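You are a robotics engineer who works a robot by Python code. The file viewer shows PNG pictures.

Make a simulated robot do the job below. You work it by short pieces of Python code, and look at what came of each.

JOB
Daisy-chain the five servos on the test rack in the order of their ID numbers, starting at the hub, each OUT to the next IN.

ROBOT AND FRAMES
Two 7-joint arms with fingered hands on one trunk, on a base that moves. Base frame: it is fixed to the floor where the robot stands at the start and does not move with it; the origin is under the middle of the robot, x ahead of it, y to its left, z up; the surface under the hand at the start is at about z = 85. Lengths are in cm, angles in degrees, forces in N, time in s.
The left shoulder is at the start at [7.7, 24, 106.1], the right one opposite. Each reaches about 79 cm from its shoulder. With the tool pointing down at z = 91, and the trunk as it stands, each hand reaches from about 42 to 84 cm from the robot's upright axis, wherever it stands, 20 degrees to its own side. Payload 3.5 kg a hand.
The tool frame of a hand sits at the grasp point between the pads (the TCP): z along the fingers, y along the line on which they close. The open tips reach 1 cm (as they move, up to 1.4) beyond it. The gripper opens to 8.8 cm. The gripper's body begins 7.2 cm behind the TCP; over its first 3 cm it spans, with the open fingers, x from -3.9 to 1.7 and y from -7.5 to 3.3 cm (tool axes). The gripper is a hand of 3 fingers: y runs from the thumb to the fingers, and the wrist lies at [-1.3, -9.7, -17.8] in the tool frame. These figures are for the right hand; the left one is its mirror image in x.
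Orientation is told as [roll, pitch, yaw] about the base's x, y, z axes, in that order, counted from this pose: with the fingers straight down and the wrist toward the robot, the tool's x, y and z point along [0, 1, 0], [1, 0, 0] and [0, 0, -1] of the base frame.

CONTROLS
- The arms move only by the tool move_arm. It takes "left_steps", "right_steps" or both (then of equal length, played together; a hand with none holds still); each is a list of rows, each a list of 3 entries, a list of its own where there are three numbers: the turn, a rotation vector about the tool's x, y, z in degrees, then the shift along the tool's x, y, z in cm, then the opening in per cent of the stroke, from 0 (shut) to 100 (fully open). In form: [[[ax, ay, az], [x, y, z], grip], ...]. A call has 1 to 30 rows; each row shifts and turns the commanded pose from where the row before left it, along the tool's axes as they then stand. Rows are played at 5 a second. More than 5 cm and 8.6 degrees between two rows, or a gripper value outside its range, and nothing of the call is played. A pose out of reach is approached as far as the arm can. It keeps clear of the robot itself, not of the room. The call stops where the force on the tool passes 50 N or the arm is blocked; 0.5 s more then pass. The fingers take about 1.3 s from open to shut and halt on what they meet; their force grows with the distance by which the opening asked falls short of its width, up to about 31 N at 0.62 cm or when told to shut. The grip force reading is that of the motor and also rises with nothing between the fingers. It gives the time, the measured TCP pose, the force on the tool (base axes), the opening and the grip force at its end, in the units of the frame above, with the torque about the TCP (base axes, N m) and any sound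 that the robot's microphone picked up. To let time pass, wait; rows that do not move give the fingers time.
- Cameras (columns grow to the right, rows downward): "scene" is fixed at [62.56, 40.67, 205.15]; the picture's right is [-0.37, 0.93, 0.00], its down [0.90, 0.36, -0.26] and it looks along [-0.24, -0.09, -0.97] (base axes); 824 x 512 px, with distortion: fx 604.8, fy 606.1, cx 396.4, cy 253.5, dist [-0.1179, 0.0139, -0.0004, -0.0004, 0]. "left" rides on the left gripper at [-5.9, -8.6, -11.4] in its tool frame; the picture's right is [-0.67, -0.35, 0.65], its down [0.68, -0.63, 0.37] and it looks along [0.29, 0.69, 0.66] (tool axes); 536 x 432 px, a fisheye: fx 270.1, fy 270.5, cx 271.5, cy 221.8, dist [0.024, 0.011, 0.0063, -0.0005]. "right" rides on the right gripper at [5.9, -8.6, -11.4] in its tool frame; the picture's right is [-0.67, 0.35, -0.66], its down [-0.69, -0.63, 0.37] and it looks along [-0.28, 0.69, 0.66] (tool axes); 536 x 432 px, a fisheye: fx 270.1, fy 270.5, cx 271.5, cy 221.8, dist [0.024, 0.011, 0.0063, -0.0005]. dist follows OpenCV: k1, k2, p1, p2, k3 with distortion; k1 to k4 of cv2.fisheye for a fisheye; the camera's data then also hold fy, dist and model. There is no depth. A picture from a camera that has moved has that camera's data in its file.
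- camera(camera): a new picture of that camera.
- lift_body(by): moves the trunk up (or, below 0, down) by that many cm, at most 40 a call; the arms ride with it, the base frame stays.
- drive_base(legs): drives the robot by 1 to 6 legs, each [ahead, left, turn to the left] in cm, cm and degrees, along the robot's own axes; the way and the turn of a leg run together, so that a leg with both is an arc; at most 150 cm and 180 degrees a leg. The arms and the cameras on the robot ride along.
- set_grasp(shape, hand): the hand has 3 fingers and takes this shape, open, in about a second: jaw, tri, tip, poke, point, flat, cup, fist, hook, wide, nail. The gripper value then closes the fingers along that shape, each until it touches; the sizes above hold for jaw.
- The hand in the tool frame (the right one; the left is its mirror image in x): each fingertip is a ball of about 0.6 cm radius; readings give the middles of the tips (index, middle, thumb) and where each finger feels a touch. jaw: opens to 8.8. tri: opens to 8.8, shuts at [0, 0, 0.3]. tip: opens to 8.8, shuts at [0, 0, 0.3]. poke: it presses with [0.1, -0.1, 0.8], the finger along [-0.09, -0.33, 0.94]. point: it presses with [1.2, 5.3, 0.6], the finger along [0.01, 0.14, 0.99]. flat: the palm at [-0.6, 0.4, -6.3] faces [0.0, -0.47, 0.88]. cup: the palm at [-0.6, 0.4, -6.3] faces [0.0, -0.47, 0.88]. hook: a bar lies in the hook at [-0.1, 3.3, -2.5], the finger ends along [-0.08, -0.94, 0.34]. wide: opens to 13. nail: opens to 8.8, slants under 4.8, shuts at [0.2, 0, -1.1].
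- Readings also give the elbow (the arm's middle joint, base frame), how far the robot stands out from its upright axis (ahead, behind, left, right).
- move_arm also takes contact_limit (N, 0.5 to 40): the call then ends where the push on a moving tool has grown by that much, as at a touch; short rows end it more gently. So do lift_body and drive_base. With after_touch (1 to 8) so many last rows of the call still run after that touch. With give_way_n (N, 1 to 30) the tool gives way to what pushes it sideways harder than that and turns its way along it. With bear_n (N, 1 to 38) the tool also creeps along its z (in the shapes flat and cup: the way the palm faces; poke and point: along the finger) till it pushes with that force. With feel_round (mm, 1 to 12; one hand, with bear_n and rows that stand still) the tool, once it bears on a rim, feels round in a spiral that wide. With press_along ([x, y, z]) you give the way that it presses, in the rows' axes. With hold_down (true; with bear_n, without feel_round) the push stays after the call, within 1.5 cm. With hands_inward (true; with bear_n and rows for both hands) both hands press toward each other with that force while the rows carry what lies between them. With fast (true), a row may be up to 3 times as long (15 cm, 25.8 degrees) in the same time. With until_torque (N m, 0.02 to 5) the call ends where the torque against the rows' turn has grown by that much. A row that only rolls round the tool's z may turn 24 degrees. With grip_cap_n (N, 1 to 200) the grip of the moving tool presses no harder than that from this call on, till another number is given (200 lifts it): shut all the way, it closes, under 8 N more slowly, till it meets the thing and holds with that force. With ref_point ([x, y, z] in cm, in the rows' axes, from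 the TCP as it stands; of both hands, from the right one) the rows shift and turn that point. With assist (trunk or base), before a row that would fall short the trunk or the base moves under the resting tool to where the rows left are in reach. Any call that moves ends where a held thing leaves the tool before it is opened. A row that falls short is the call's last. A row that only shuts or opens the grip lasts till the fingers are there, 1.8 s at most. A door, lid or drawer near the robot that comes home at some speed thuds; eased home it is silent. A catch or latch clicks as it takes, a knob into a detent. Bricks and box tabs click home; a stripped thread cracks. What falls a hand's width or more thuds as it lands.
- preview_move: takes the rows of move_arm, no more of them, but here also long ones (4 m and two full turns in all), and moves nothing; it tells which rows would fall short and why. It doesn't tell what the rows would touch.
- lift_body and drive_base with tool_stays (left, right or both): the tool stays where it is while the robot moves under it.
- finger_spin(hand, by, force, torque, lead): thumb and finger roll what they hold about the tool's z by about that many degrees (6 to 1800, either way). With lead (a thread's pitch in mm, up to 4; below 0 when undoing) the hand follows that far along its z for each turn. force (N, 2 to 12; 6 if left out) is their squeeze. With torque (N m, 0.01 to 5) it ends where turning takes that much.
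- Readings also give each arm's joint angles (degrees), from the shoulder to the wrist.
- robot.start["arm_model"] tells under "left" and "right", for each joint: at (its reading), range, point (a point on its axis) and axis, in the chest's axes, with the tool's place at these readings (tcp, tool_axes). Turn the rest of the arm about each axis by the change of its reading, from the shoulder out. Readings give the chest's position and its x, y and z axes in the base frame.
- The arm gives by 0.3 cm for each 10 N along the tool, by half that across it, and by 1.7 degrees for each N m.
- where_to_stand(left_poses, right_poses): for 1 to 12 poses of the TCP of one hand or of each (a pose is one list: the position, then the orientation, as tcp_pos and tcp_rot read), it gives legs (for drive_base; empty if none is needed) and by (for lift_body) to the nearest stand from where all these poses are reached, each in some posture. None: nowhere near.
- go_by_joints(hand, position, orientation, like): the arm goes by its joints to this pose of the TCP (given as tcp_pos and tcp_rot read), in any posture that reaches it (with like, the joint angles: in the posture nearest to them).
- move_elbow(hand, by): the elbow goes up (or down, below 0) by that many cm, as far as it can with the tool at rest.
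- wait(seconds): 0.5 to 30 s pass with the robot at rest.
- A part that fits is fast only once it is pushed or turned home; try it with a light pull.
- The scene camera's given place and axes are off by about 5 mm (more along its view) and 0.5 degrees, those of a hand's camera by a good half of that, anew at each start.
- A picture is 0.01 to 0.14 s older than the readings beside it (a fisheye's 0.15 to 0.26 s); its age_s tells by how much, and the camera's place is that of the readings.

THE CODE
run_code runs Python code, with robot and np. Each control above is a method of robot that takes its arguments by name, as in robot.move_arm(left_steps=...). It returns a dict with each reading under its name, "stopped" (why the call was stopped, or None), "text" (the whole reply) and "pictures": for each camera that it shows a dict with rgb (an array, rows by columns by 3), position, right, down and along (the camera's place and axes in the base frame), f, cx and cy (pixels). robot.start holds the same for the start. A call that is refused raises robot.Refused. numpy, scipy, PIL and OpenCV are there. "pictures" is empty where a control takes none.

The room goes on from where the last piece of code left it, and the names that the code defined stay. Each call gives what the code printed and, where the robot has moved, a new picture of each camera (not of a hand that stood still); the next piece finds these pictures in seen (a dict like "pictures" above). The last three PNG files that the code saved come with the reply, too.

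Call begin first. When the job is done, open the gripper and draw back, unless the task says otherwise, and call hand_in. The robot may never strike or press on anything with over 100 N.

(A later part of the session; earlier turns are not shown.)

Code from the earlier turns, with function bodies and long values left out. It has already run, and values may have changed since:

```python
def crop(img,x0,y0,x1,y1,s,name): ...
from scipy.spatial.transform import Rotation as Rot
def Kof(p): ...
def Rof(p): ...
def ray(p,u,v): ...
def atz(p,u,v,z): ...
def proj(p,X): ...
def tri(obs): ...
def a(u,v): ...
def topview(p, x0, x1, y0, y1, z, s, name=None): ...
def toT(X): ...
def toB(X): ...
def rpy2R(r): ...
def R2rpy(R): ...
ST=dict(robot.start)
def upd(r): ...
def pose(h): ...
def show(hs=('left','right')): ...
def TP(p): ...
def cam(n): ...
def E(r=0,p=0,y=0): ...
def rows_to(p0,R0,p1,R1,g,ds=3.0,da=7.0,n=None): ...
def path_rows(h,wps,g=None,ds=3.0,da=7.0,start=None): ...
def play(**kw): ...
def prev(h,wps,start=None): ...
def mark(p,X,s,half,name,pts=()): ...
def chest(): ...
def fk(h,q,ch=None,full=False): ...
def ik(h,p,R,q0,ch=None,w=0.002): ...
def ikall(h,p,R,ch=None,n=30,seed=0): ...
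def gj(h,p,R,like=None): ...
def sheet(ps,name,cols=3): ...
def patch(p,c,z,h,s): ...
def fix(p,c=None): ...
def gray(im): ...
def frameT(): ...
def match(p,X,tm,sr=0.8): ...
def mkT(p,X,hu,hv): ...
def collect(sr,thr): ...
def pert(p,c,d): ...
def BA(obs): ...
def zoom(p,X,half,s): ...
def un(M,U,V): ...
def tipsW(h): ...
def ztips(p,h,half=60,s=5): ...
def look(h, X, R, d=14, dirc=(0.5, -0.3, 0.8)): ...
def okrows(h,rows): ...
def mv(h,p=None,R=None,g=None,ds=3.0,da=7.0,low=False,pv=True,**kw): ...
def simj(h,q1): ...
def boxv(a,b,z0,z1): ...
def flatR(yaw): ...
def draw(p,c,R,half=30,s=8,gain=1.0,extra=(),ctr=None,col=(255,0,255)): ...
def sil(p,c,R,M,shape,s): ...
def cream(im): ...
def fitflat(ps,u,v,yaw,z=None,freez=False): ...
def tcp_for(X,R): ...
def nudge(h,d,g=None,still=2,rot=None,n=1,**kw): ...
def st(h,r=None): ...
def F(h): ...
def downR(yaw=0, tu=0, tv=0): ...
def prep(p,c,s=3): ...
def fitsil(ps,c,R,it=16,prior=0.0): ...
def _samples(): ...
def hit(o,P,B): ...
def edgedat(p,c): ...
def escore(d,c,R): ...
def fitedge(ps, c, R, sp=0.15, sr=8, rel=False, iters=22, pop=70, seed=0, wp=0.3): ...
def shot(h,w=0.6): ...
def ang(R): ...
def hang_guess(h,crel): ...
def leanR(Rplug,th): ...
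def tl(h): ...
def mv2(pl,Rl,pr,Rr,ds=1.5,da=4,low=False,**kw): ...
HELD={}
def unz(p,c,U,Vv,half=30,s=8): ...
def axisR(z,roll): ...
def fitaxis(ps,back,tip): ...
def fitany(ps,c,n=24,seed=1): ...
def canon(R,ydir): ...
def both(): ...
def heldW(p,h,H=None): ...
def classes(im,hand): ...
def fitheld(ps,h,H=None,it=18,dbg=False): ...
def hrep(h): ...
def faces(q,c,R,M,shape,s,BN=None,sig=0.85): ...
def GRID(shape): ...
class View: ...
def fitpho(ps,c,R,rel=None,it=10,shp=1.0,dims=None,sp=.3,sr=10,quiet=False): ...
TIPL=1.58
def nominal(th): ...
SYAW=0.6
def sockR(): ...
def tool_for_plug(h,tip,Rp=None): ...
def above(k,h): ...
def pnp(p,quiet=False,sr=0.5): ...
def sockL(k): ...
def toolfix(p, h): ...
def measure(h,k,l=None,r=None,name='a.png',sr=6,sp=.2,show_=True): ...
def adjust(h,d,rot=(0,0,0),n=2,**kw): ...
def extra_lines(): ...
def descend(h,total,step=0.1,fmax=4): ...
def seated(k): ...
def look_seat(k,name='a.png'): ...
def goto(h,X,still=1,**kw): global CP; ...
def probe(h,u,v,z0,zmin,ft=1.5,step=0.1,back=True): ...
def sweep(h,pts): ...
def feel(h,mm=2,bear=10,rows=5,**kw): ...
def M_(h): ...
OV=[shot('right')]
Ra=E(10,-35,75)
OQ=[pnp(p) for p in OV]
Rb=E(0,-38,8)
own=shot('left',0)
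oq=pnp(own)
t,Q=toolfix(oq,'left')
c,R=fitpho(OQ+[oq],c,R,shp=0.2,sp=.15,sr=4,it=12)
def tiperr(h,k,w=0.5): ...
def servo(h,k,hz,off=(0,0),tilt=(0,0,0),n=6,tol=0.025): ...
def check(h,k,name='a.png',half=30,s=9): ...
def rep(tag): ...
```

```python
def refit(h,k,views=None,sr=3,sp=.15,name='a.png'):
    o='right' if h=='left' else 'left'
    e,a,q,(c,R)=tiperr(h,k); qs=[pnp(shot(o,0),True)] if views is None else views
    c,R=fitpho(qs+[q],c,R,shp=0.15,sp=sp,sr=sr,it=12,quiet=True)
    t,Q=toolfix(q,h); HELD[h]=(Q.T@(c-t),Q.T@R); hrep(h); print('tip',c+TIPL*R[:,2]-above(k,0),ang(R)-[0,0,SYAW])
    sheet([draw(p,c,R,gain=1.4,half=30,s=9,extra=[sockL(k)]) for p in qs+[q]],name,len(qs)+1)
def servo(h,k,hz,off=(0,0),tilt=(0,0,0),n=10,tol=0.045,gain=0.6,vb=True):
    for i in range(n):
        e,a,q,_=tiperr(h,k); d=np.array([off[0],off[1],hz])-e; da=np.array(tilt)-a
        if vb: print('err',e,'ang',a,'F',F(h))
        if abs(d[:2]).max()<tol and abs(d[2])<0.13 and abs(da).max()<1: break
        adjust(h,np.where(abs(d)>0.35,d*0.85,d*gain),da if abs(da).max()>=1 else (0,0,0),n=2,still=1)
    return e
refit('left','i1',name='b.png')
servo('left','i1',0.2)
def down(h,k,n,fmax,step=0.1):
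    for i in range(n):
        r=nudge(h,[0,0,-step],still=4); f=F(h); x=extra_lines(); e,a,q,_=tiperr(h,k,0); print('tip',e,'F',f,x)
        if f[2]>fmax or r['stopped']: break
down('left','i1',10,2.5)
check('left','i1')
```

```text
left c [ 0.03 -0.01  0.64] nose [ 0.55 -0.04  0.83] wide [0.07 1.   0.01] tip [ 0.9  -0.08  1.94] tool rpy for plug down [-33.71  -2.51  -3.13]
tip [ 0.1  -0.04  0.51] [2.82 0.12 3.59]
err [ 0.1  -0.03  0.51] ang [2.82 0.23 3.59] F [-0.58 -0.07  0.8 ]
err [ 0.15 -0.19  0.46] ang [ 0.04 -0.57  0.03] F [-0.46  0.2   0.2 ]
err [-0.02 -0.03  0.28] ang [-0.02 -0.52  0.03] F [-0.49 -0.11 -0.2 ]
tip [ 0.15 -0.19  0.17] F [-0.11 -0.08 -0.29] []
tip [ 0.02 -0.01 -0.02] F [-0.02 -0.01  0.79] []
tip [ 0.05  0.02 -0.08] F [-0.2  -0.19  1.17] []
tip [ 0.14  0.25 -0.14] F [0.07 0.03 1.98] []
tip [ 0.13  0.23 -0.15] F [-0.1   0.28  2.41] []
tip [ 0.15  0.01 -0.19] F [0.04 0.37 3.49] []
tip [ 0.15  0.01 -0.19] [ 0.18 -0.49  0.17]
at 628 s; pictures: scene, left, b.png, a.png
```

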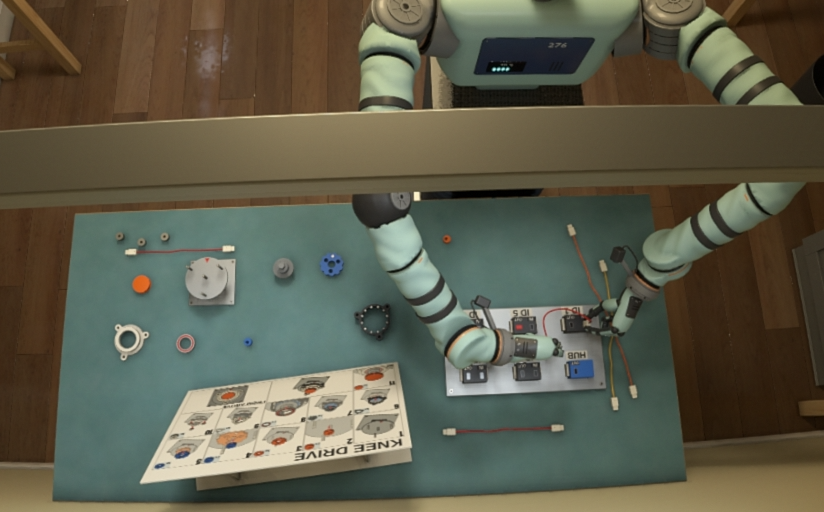

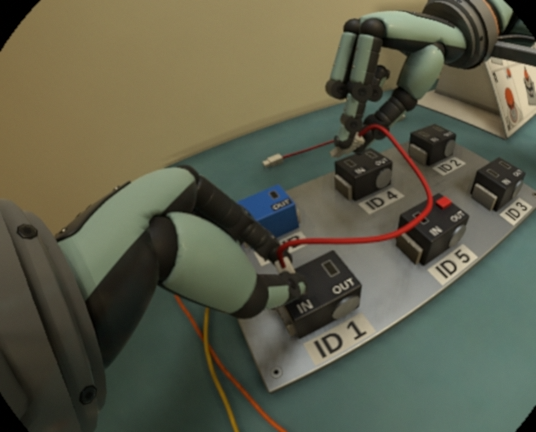

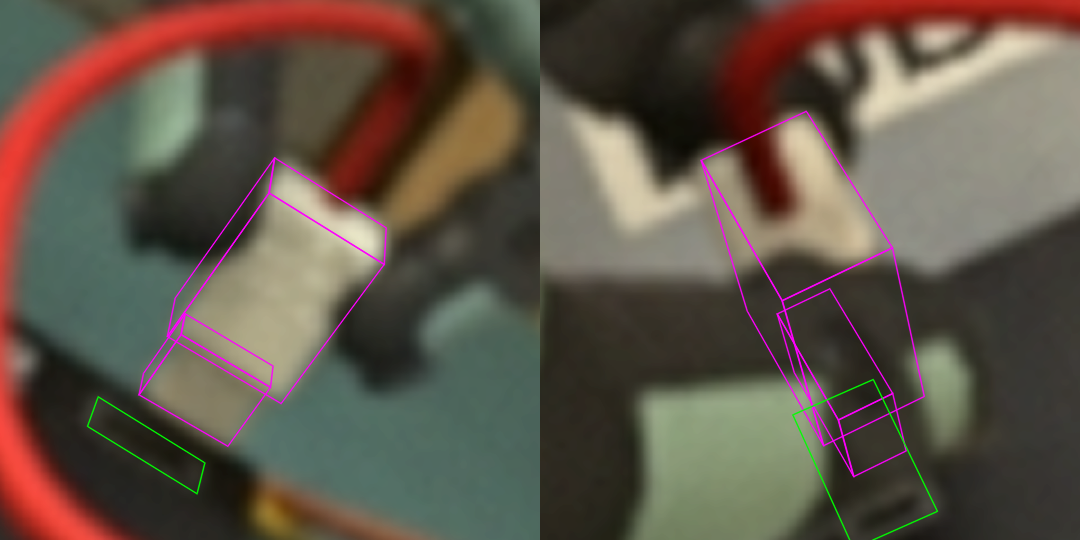

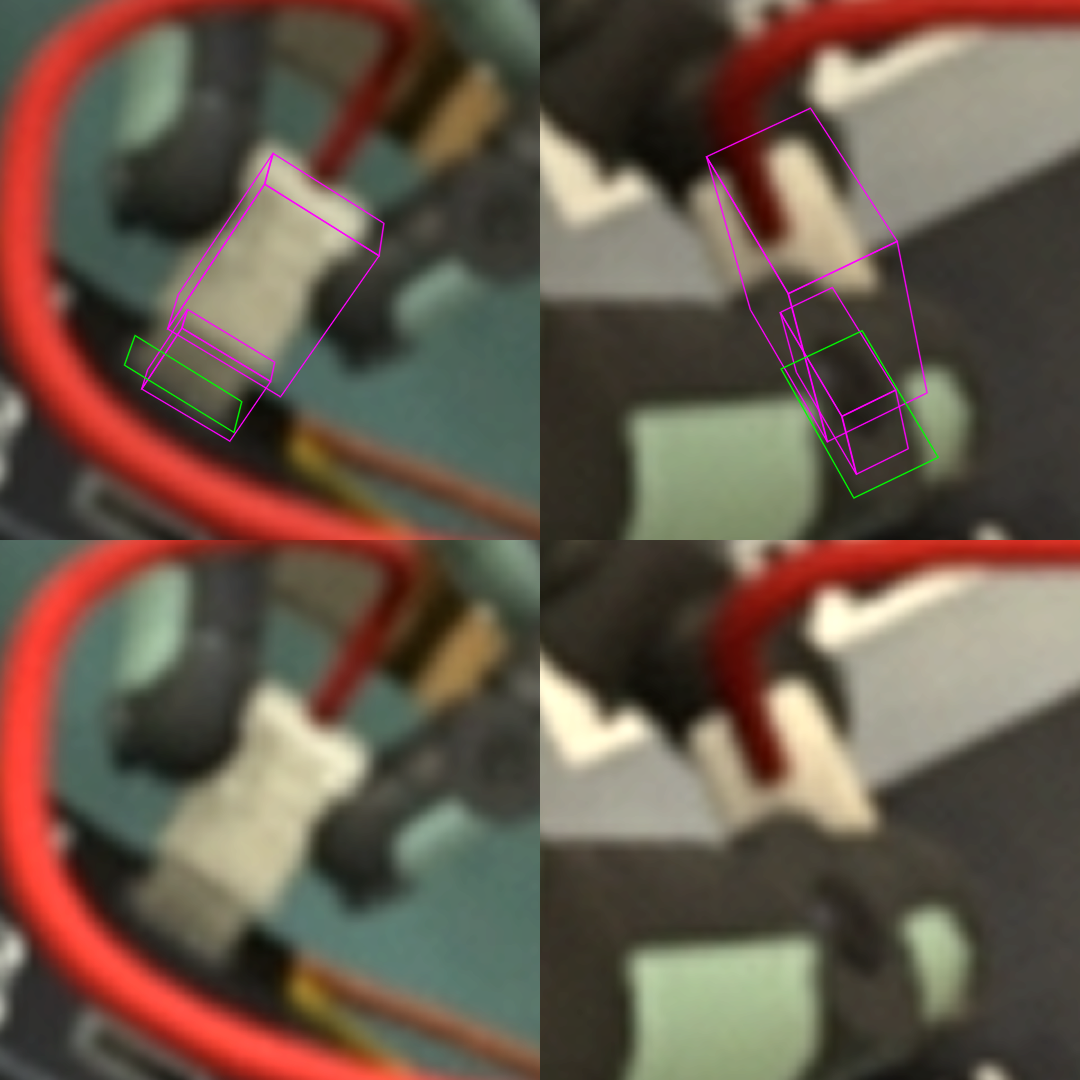

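```python
CP=np.zeros(3)
def sweep(h,k,pts):
    for X in pts:
        goto(h,X,still=4); f=F(h); x=extra_lines(); e,a,q,_=tiperr(h,k,0); print(np.round(X,2),'tip',e,'F',f,x)
sweep('left','i1',[[u,0,0.03] for u in (-.15,-.3,-.45,-.6,-.3,0,.15,.3,.1,-.1)])
check('left','i1')
```

```text
[-0.15  0.    0.03] tip [-0.03  0.08 -0.13] F [1.93 0.16 2.48] []
[-0.3   0.    0.03] tip [-0.11  0.16 -0.02] F [ 3.01 -0.01  3.9 ] []
[-0.45  0.    0.03] tip [-0.41  0.2  -0.28] F [ 4.03 -0.58  4.44] []
[-0.6   0.    0.03] tip [-0.34  0.13 -0.28] F [ 3.75 -0.16  5.09] []
[-0.3   0.    0.03] tip [-0.26  0.19 -0.17] F [1.51 0.29 4.84] []
[0.   0.   0.03] tip [-0.03  0.03 -0.05] F [-0.    0.24  3.99] []
[0.15 0.   0.03] tip [ 0.08 -0.02 -0.31] F [-1.11  0.52  3.8 ] []
[0.3  0.   0.03] tip [ 0.23  0.12 -0.14] F [-2.    0.21  2.69] []
[0.1  0.   0.03] tip [ 0.2  -0.04 -0.27] F [-0.66  0.79  2.69] []
[-0.1   0.    0.03] tip [-0.16 -0.01 -0.35] F [0.93 0.46 2.41] []
tip [-0.17 -0.   -0.35] [-0.04 -0.51  0.05]
at 639 s; pictures: scene, a.png
```

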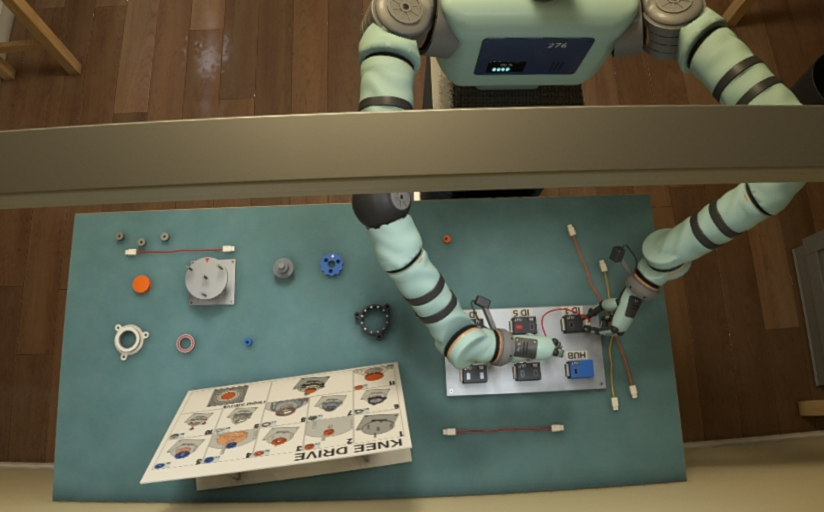

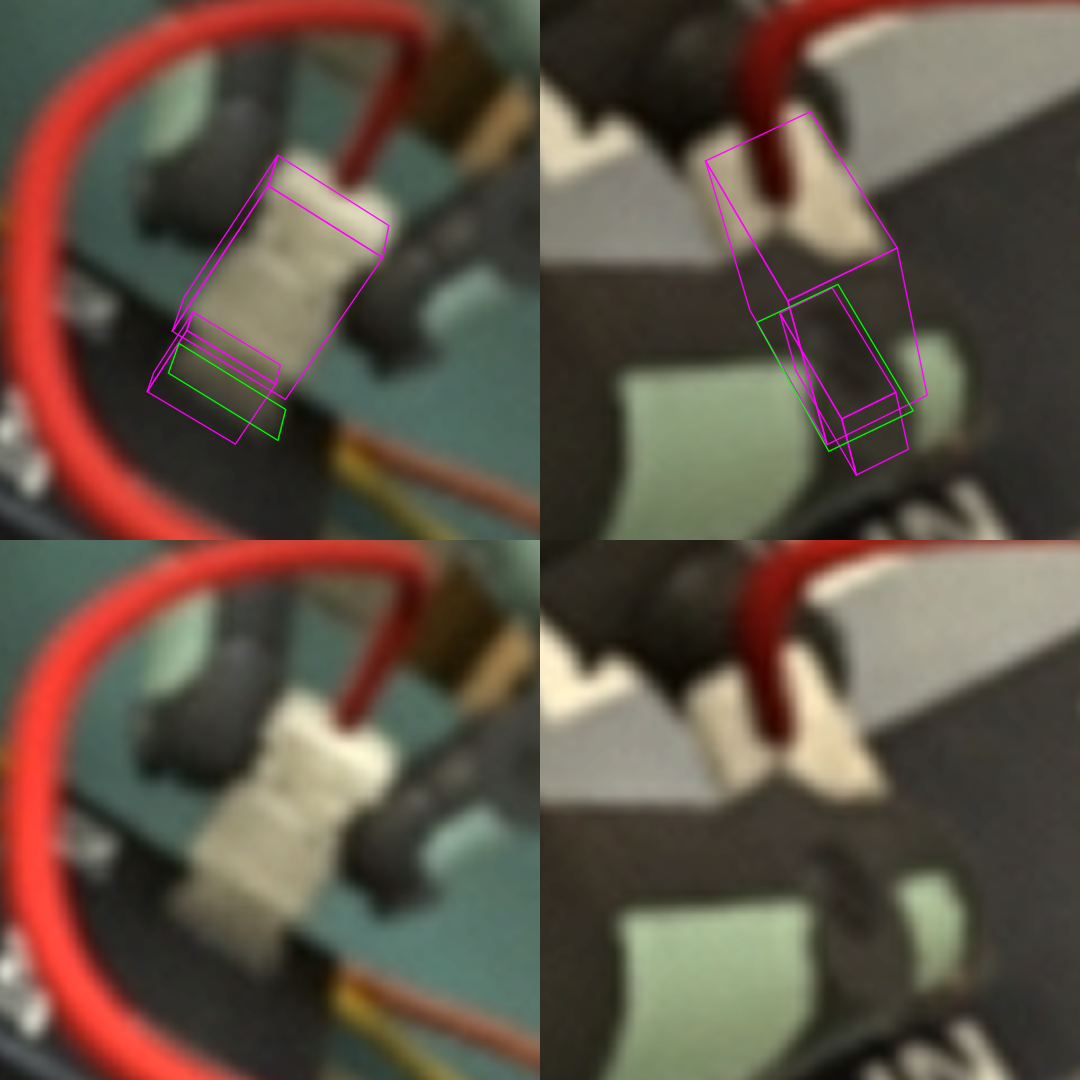

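```python
z=0.03
for i in range(10):
    z-=0.1; sweep('left','i1',[[(0.08 if i%2==0 else -0.12),0,z]])
    if F('left')[2]>8: break
check('left','i1'); st('left')
```

```text
[ 0.08  0.   -0.07] tip [ 0.28  0.25 -0.22] F [0.17 0.3  3.69] []
[-0.12  0.   -0.17] tip [-0.06 -0.03 -0.36] F [2.06 0.17 5.82] []
[ 0.08  0.   -0.27] tip [ 0.14 -0.16 -0.43] F [-0.19  0.28  5.88] []
[-0.12  0.   -0.37] tip [-0.16  0.16 -0.44] F [1.58 0.04 6.37] []
[ 0.08  0.   -0.47] tip [ 0.1   0.27 -0.55] F [-0.16  0.01  7.51] []
[-0.12  0.   -0.57] tip [-0.12  0.3  -0.72] F [ 1.41 -0.37  8.72] []
tip [-0.12  0.3  -0.72] [-0.14 -0.58  0.12]
[58.4  49.96 90.14] [-33.9  -3.1  -2.4] F [ 1.55 -0.46  8.2 ] open 0.93 g 8.3 tips [-0.09  0.92  0.28 -0.08 -0.98  0.21] []
at 647 s; pictures: scene, left, a.png
```

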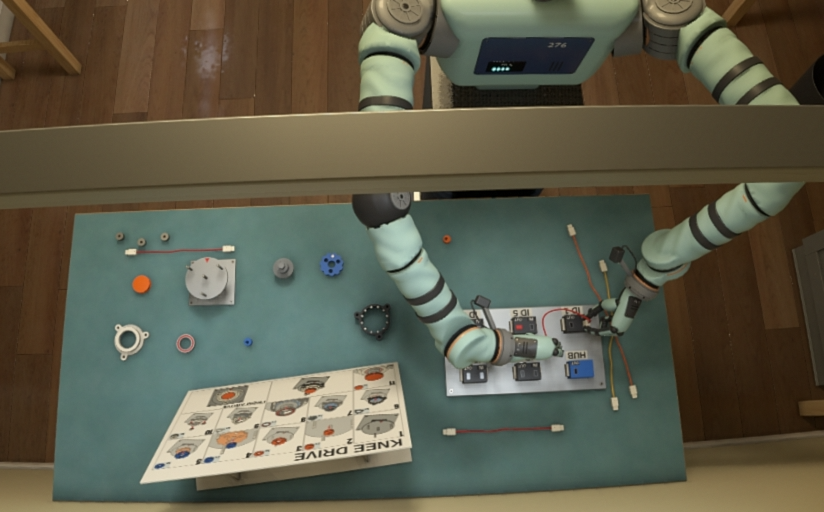

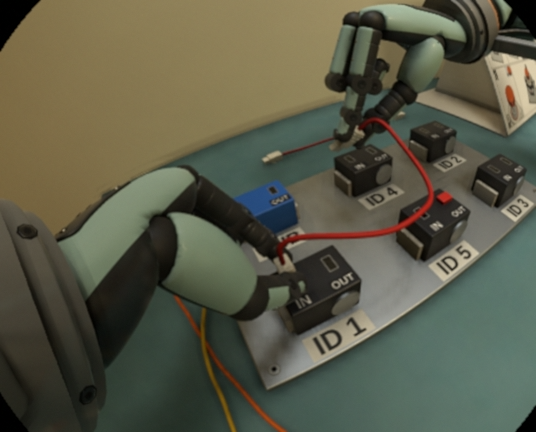

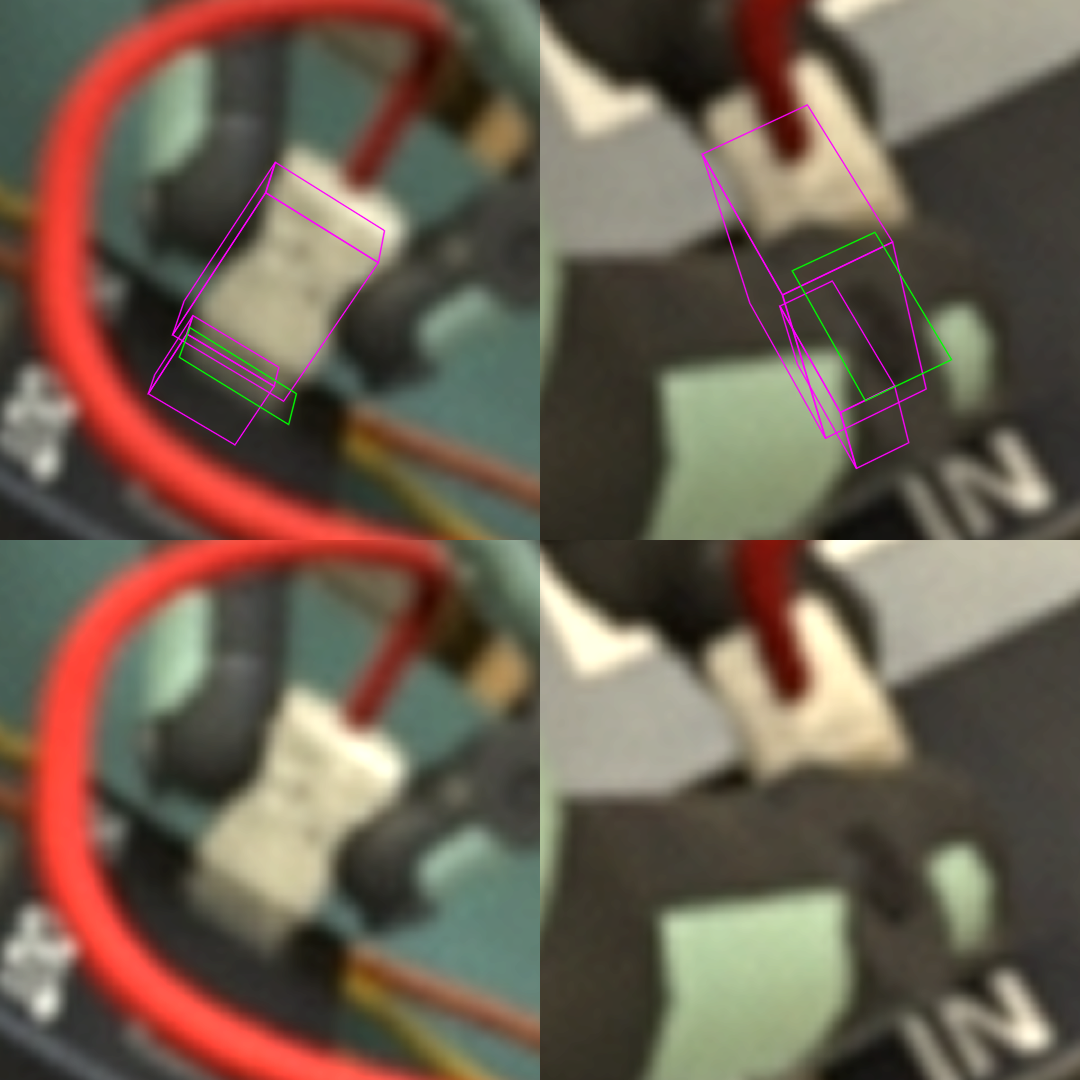

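```python
nudge('left',[0,0,0],still=1,grip_cap_n=13)
for i in range(8):
    z-=0.1; sweep('left','i1',[[(0.05 if i%2==0 else -0.05),-0.05,z]])
    if F('left')[2]>14 or any('click' in x or 'sound' in x for x in extra_lines()): break
def look_seat(k,name='a.png',half=30,s=9):
    l=shot('left',0.5); r=shot('right',0); lq,rq=pnp(l,True),pnp(r,True)
    sheet([draw(p,*seated(k),gain=1.3,half=half,s=s) for p in (lq,rq)]+[draw(p,seated(k)[0],None,gain=1.6,half=half,s=s) for p in (lq,rq)],name,2)
    return lq,rq
look_seat('i1'); st('left')
```

```text
[ 0.05 -0.05 -0.67] tip [-0.09  0.04 -0.59] F [-1.35  1.31  8.62] []
[-0.05 -0.05 -0.77] tip [-0.07  0.06 -0.66] F [-1.07  0.76  9.47] []
[ 0.05 -0.05 -0.87] tip [ 0.14  0.17 -0.84] F [-1.73  0.84 10.9 ] []
[-0.05 -0.05 -0.97] tip [ 0.04  0.12 -0.88] F [-0.58  0.99 10.59] []
[ 0.05 -0.05 -1.07] tip [ 0.08  0.24 -1.08] F [-1.06  1.26 10.05] []
[-0.05 -0.05 -1.17] tip [-0.1   0.1  -1.38] F [1.56 0.83 8.3 ] ['heard: snap']
[ 0.05 -0.05 -1.27] tip [ 0.14  0.13 -1.07] F [0.43 1.04 8.73] []
[-0.05 -0.05 -1.37] tip [ 0.09  0.16 -1.21] F [ 2.38  0.88 10.8 ] []
[58.55 49.81 89.5 ] [-33.8  -3.1  -2.3] F [ 2.92  0.69 10.1 ] open 0.88 g 13.1 tips [-0.54  0.77  0.4  -0.53 -1.02  0.14] []
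at 657 s; pictures: scene, left, a.png
```

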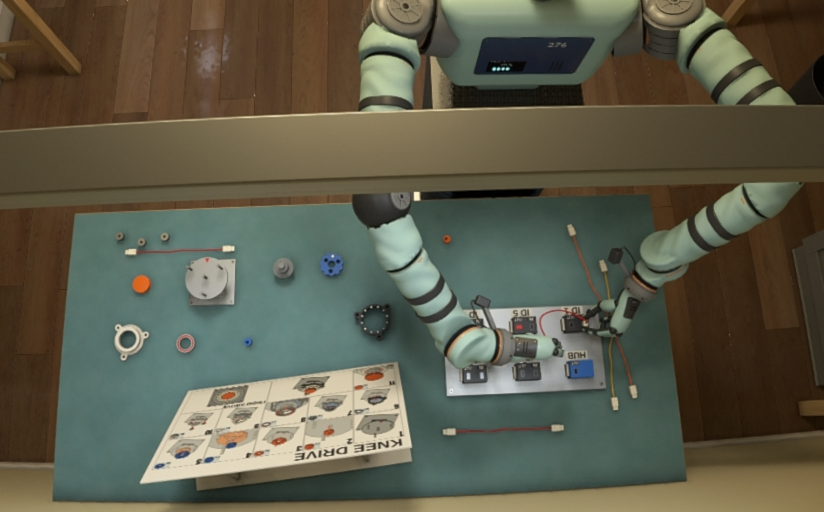

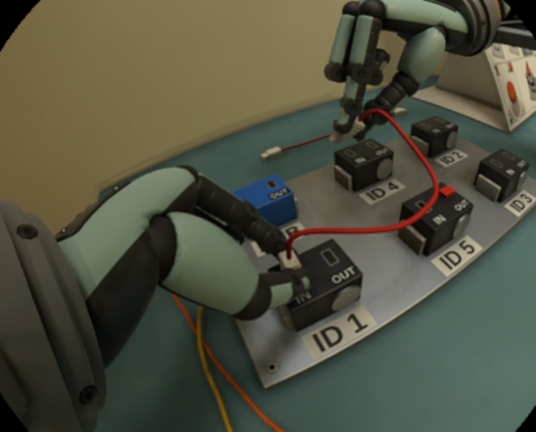

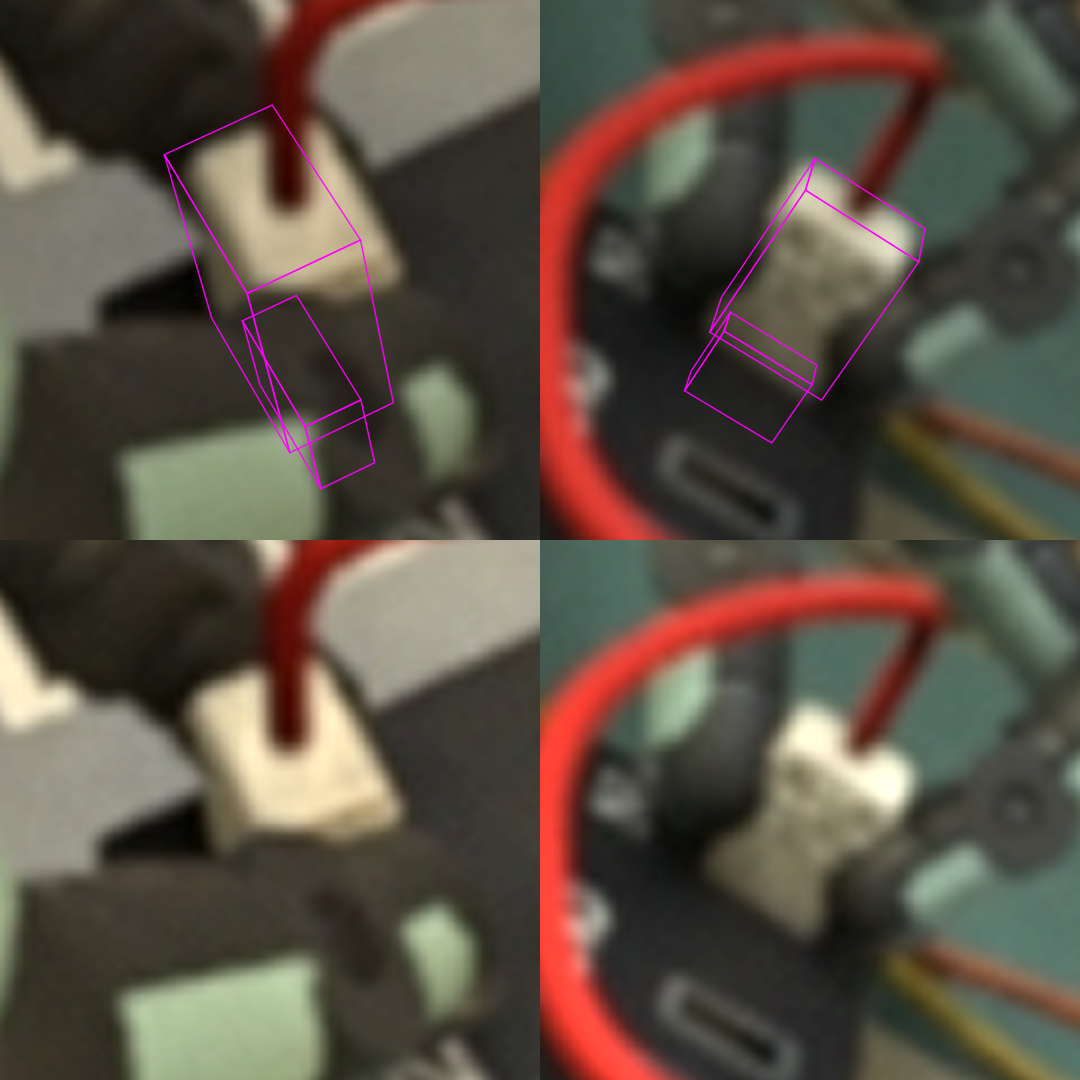

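```python
def unload_pull(h,pull=2.0):
    nudge(h,[0,0,0],still=1,grip_cap_n=8)
    for i in range(14):
        f=F(h); lat=np.clip(f[:2]*0.04,-.1,.1)
        nudge(h,[lat[0],lat[1],0.12 if f[2]>1 else 0.07],still=3); print(F(h),extra_lines(),end='; ')
        if F(h)[2]<-pull: break
    print(); nudge(h,[0,0,-.1],still=1)
def release(h,g=30):
    nudge(h,[0,0,0],g=g,still=2)
    t,Q=pose(h); d=-Q[:,2]; mv(h,t+d*3.5,ds=1,low=True)
unload_pull('left'); release('left')
mv('left',pose('left')[0]+[0,3,3]); look_seat('i1'); st('left'); st('right')
```

```text
[ 0.93  0.59 12.43] []; [-0.34 -0.95  9.62] []; [ 0.69 -0.61  8.18] []; [-0.45 -1.48  7.75] []; [-0.25 -0.58  5.46] []; [-0.41 -0.86  3.66] []; [-0.21 -0.6   0.18] []; [-0.35 -0.92 -0.14] []; [ 0.85  0.38 -1.94] []; [-0.4   0.72 -3.5 ] []; 
[58.38 54.41 95.82] [-33.7  -2.9  -2.5] F [-0.57 -0.3   0.3 ] open 2.51 g 0.1 tips [ 0.01  2.03  0.45  0.02 -1.98  0.28] []
[63.22 42.06 94.03] [  9.9 -35.1  75. ] F [-0.39  0.61  0.  ] open 0.0 g 6.4 tips [ 0.09  0.61  0.37 -0.74 -1.12  0.28] []
at 673 s; pictures: scene, left, a.png
```

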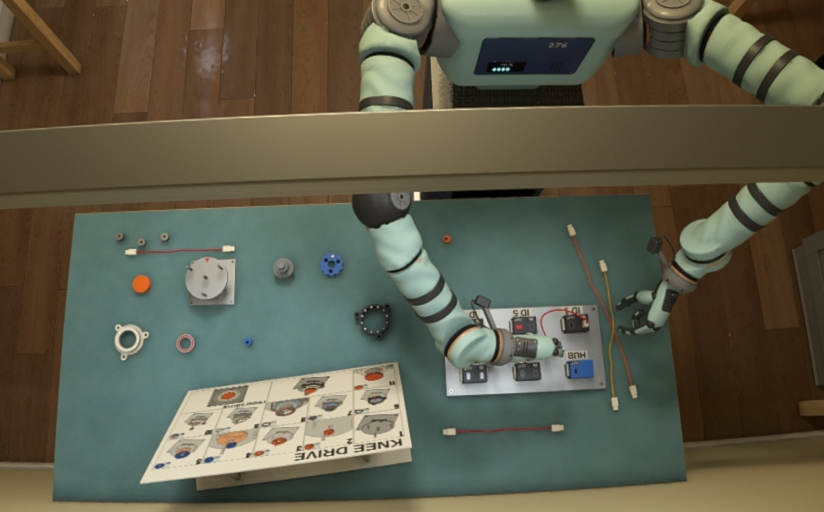

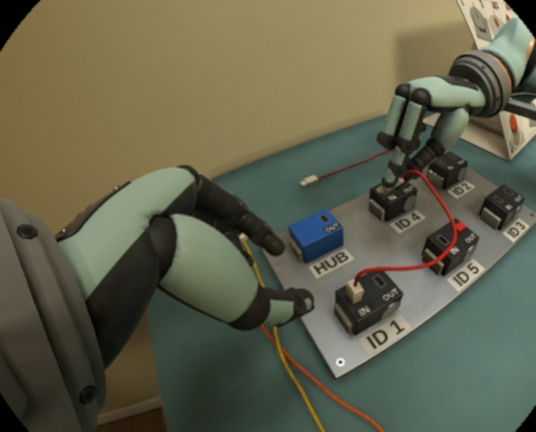

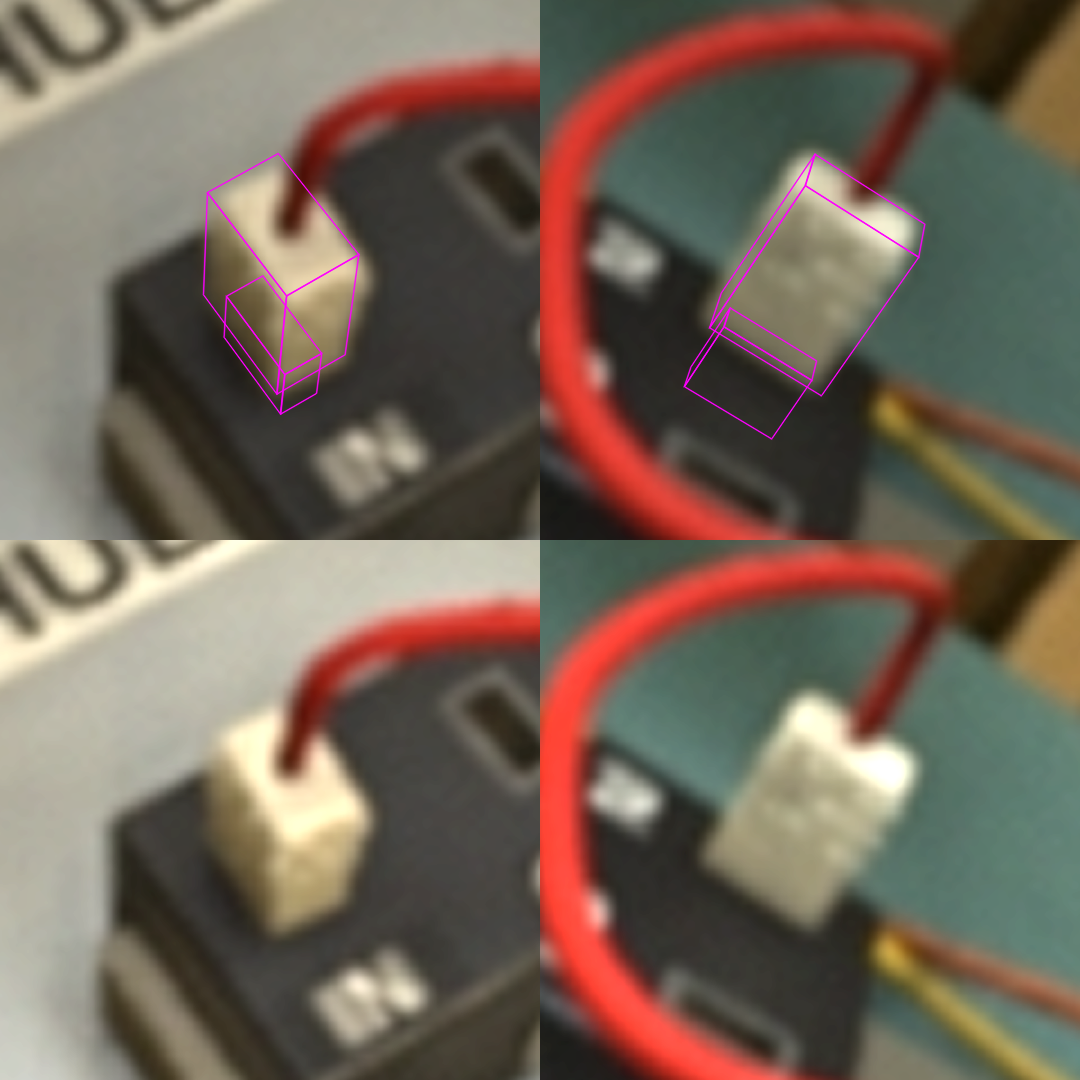

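```python
mv('left',[62,60,97],E(-20,0,-20))
mv('right',[66.5,45.5,94.5],E(25,-3,0),ds=1,da=4)
Rs=E(-10,-35,-75)
print(okrows('left',path_rows('left',[([72,56,94],Rs)])))
A1=shot('left'); ownr=shot('right',0)
mv('left',[72,56,94],Rs); A2=shot('left'); st('right'); show(['left'])
sheet([draw(p,*heldW(ownr,'right'),gain=1.5,half=30,s=9) for p in (A1,A2,ownr)],'a.png',3)
```

```text
(False, 'left hand would fall short: row 8, 9 (row 8: joint 5 at its end (1 is at the shoulder); short by 1.2 cm and 6.0 degrees; the last pose is in reach with the trunk moved by -20.0 cm; with assist the robot looks for a place from which the rows are in reach)')
Traceback (most recent call last):
  File "code86", line 7, in <module>
    mv('left',[72,56,94],Rs); A2=shot('left'); st('right'); show(['left'])
    ~~^^^^^^^^^^^^^^^^^^^^^^
  File "code28", line 10, in mv
    if not ok: raise RuntimeError('preview: '+t)
               ^^^^^^^^^^^^^^^^^^^^^^^^^^^^^^^^^
RuntimeError: preview: left hand would fall short: row 8, 9 (row 8: joint 5 at its end (1 is at the shoulder); short by 1.2 cm and 6.0 degrees; the last pose is in reach with the trunk moved by -20.0 cm; with assist the robot looks for a place from which the rows are in reach)
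at 680 s; pictures: scene, right, left
```

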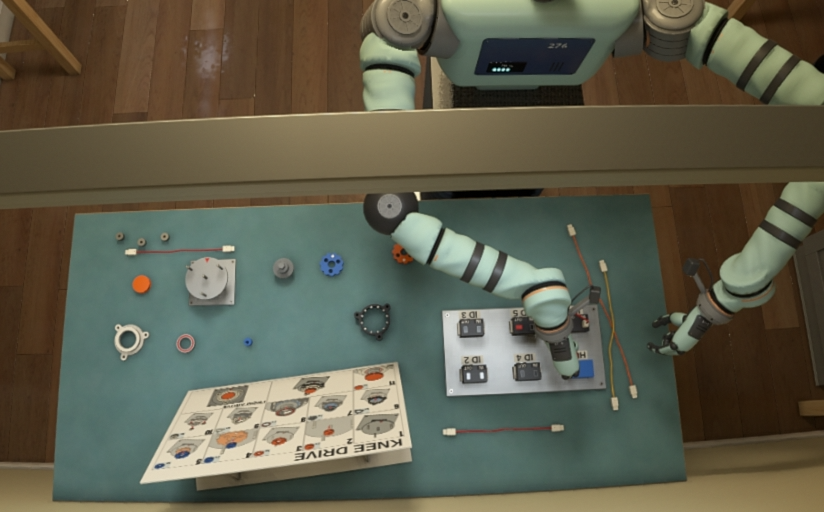

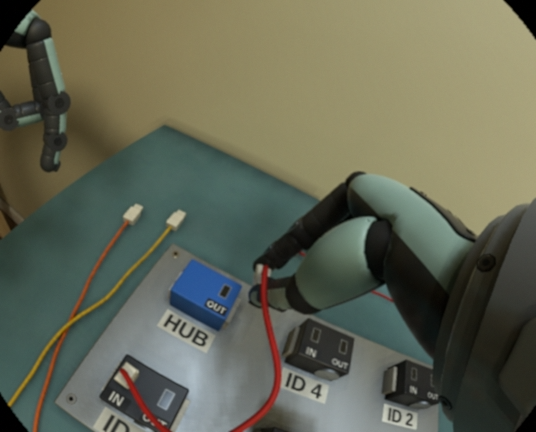

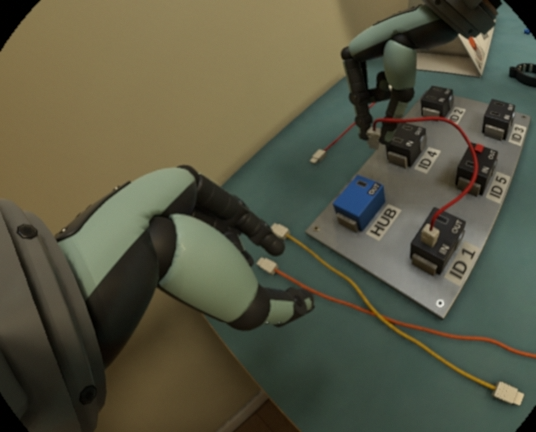

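```python
print(ST['left_joint angles'])
def repost(h,p,R,like):
    q1,e=ik(h,np.array(p,float),R,like); q0=np.array(ST[h+'_joint angles'])
    P=np.array([fk(h,q0+(q1-q0)*t)[0] for t in np.linspace(0,1,15)]); print('swing box',P.min(0),P.max(0),q1.round(),round(e,2))
    return q1
mv('left',[54,72,112],E(-20,0,-20)); print(ST['left_joint angles'])
q1=repost('left',[54,72,112],E(0,0,-20),[55,60,-30,105,90,-95,55])
```

```text
[99.7, 70.2, -115.7, 92.7, 137.1, -21.2, 4.6]
[113.7, 100.2, -111.1, 100.6, 147.2, -54.3, 6.7]
swing box [ 53.47  66.48 111.15] [ 54.13  72.12 112.25] [ 39.  79.  -8. 109. 111. -95.  42.] 0.0
at 683 s; pictures: scene, left
```

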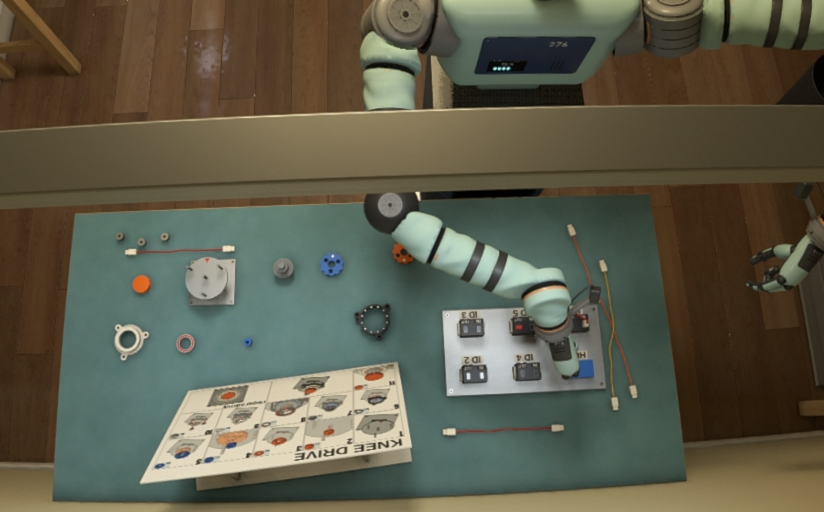

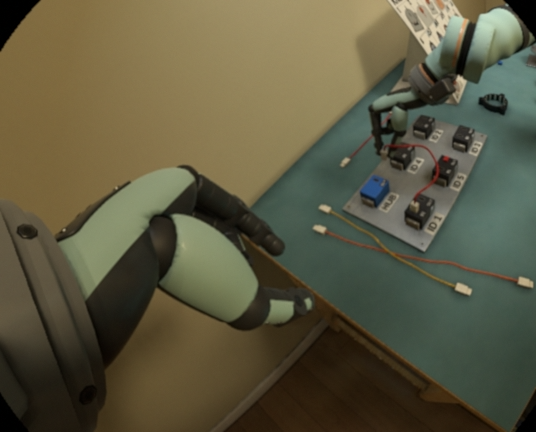

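```python
def elbow(h,z):
    by=z-ST[h+'_elbow'][2]
    r=upd(robot.move_elbow(hand=h,by=float(by))); print(h,'elbow',toT(ST[h+'_elbow']),ST[h+'_joint angles'],r['stopped'])
print(ST['left_elbow']); elbow('left',121)
mv('left',[66,64,100],E(-10,-20,-40)); print(ST['left_joint angles'],ST['left_elbow'])
Rs=E(-10,-35,-70)
mv('left',[72,54,94],Rs); A2=shot('left'); ownr=shot('right',0); st('right'); show(['left'])
sheet([draw(p,*heldW(ownr,'right'),gain=1.5,half=30,s=9) for p in (A1,A2,ownr)],'a.png',3)
```

```text
[-17.78, 88.05, 131.37]
left elbow [ 20.08  89.8  121.96] [42.2, 90.7, -21.0, 99.0, 133.9, -76.4, 27.8] None
[44.7, 56.5, -22.4, 80.9, 114.4, -63.9, -11.1] [-6.25, 87.47, 108.08]
Traceback (most recent call last):
  File "code88", line 8, in <module>
    mv('left',[72,54,94],Rs); A2=shot('left'); ownr=shot('right',0); st('right'); show(['left'])
    ~~^^^^^^^^^^^^^^^^^^^^^^
  File "code28", line 10, in mv
    if not ok: raise RuntimeError('preview: '+t)
               ^^^^^^^^^^^^^^^^^^^^^^^^^^^^^^^^^
RuntimeError: preview: left hand would fall short: row 5 (row 5: the arm is stretched; short by 2.1 cm and 5.0 degrees; the last pose is in reach with the trunk moved by -15.0 cm; with assist the robot looks for a place from which the rows are in reach)
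at 687 s; pictures: scene, left
```

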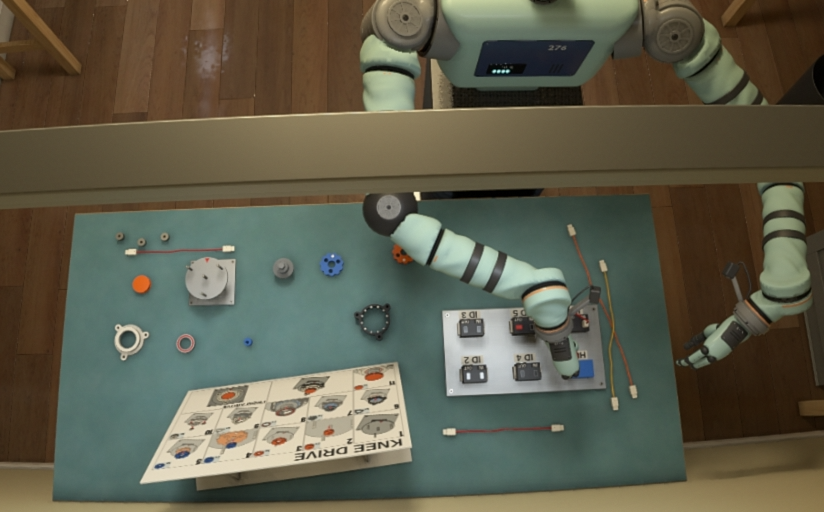

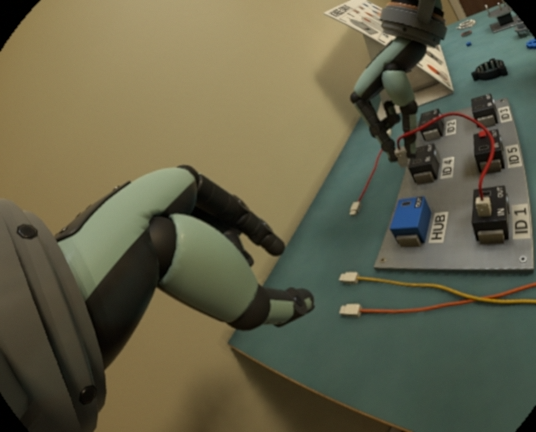

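```python
Rs=E(0,-35,-55)
mv('left',[71,54.5,93.5],Rs); A2=shot('left'); ownr=shot('right',0); st('right'); show(['left'])
sheet([draw(p,*heldW(ownr,'right'),gain=1.5,half=30,s=9) for p in (A1,A2,ownr)],'a.png',3)
```

```text
[66.51 45.29 94.45] [24.7 -3.1 -0.3] F [-0.99  0.98  0.5 ] open 0.0 g 6.6 tips [ 0.09  0.61  0.37 -0.46 -1.17  0.31] []
left [71.03 54.52 93.32] [  0.1 -35.2 -54.6] F [0.48 0.34 0.4 ] open 2.51 g 0.2 J [45.5, 32.9, -16.3, 62.1, 115.6, -58.1, -49.9]
stopped None base [ 6.38 36.66] 23.7 clock 692.7
at 693 s; pictures: scene, left, a.png
```

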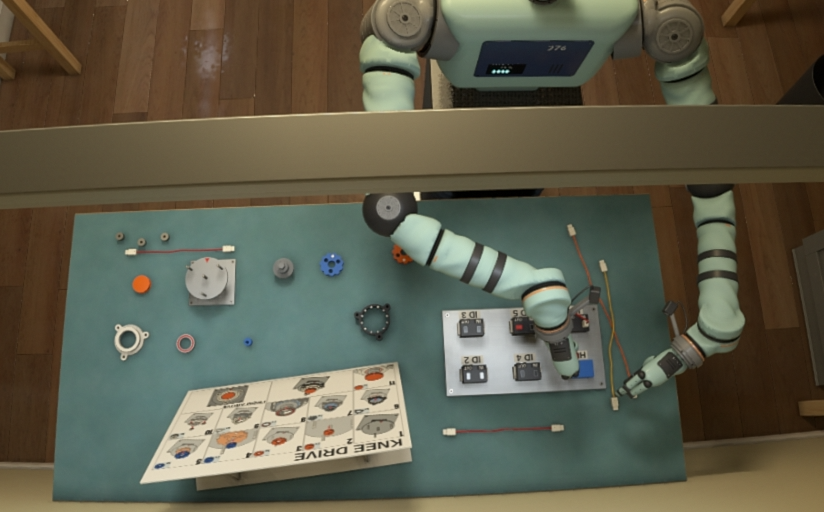

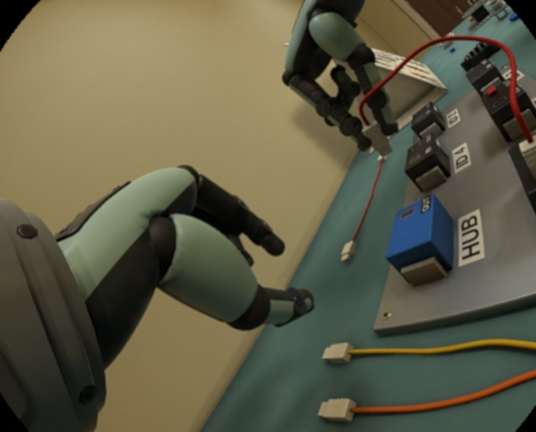

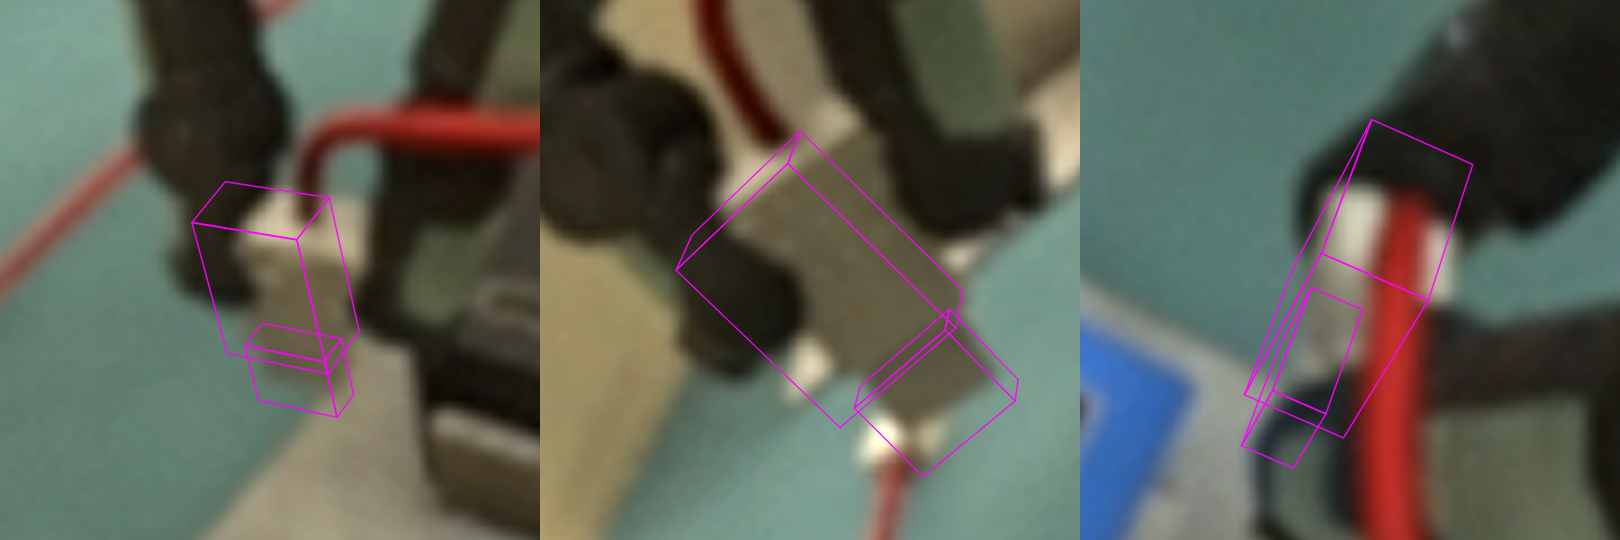

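```python
cw,Rw=heldW(ownr,'right')
bk,e=tri([unz(A1,cw,303,218,30,9),unz(A2,cw,775,142,30,9)]); tp,e2=tri([unz(A1,cw,302,398,30,9),unz(A2,cw,945,400,30,9)]); print(bk,tp,e,e2,np.linalg.norm(bk-tp))
zz=(tp-bk)/np.linalg.norm(tp-bk); c=(bk+tp)/2-0.37*zz; R=axisR(zz,0); print(ang(R))
t,Q=ownr['tool']; H0=(Q.T@(c-t),Q.T@Rot.from_euler('z',10,degrees=True).as_matrix()@R)
HELD['right']=fitpho([A1,A2,ownr],*H0,rel='right',it=14); hrep('right')
sheet([draw(p,*heldW(ownr,'right'),gain=1.5,half=30,s=9) for p in (A1,A2,ownr)],'a.png',3)
```

```text
[65.93 45.53 94.89] [66.19 45.77 92.7 ] [array([-0.1, -0.1]), array([ 0.2, -0.1])] [array([-0.4, -0.2]), array([ 0.6, -0.2])] 2.2217984500985914
[ 6.38 -6.87  0.  ]
shifts [-0.2 -0.4  1.6  0.1  0.2 -1.2] 
right c [ 0.12 -0.36  0.2 ] nose [-0.27 -0.02  0.96] wide [0.07 1.   0.04] tip [-0.3  -0.4   1.72] tool rpy for plug down [15.42 -1.32 -4.62]
at 693 s; pictures: a.png
```

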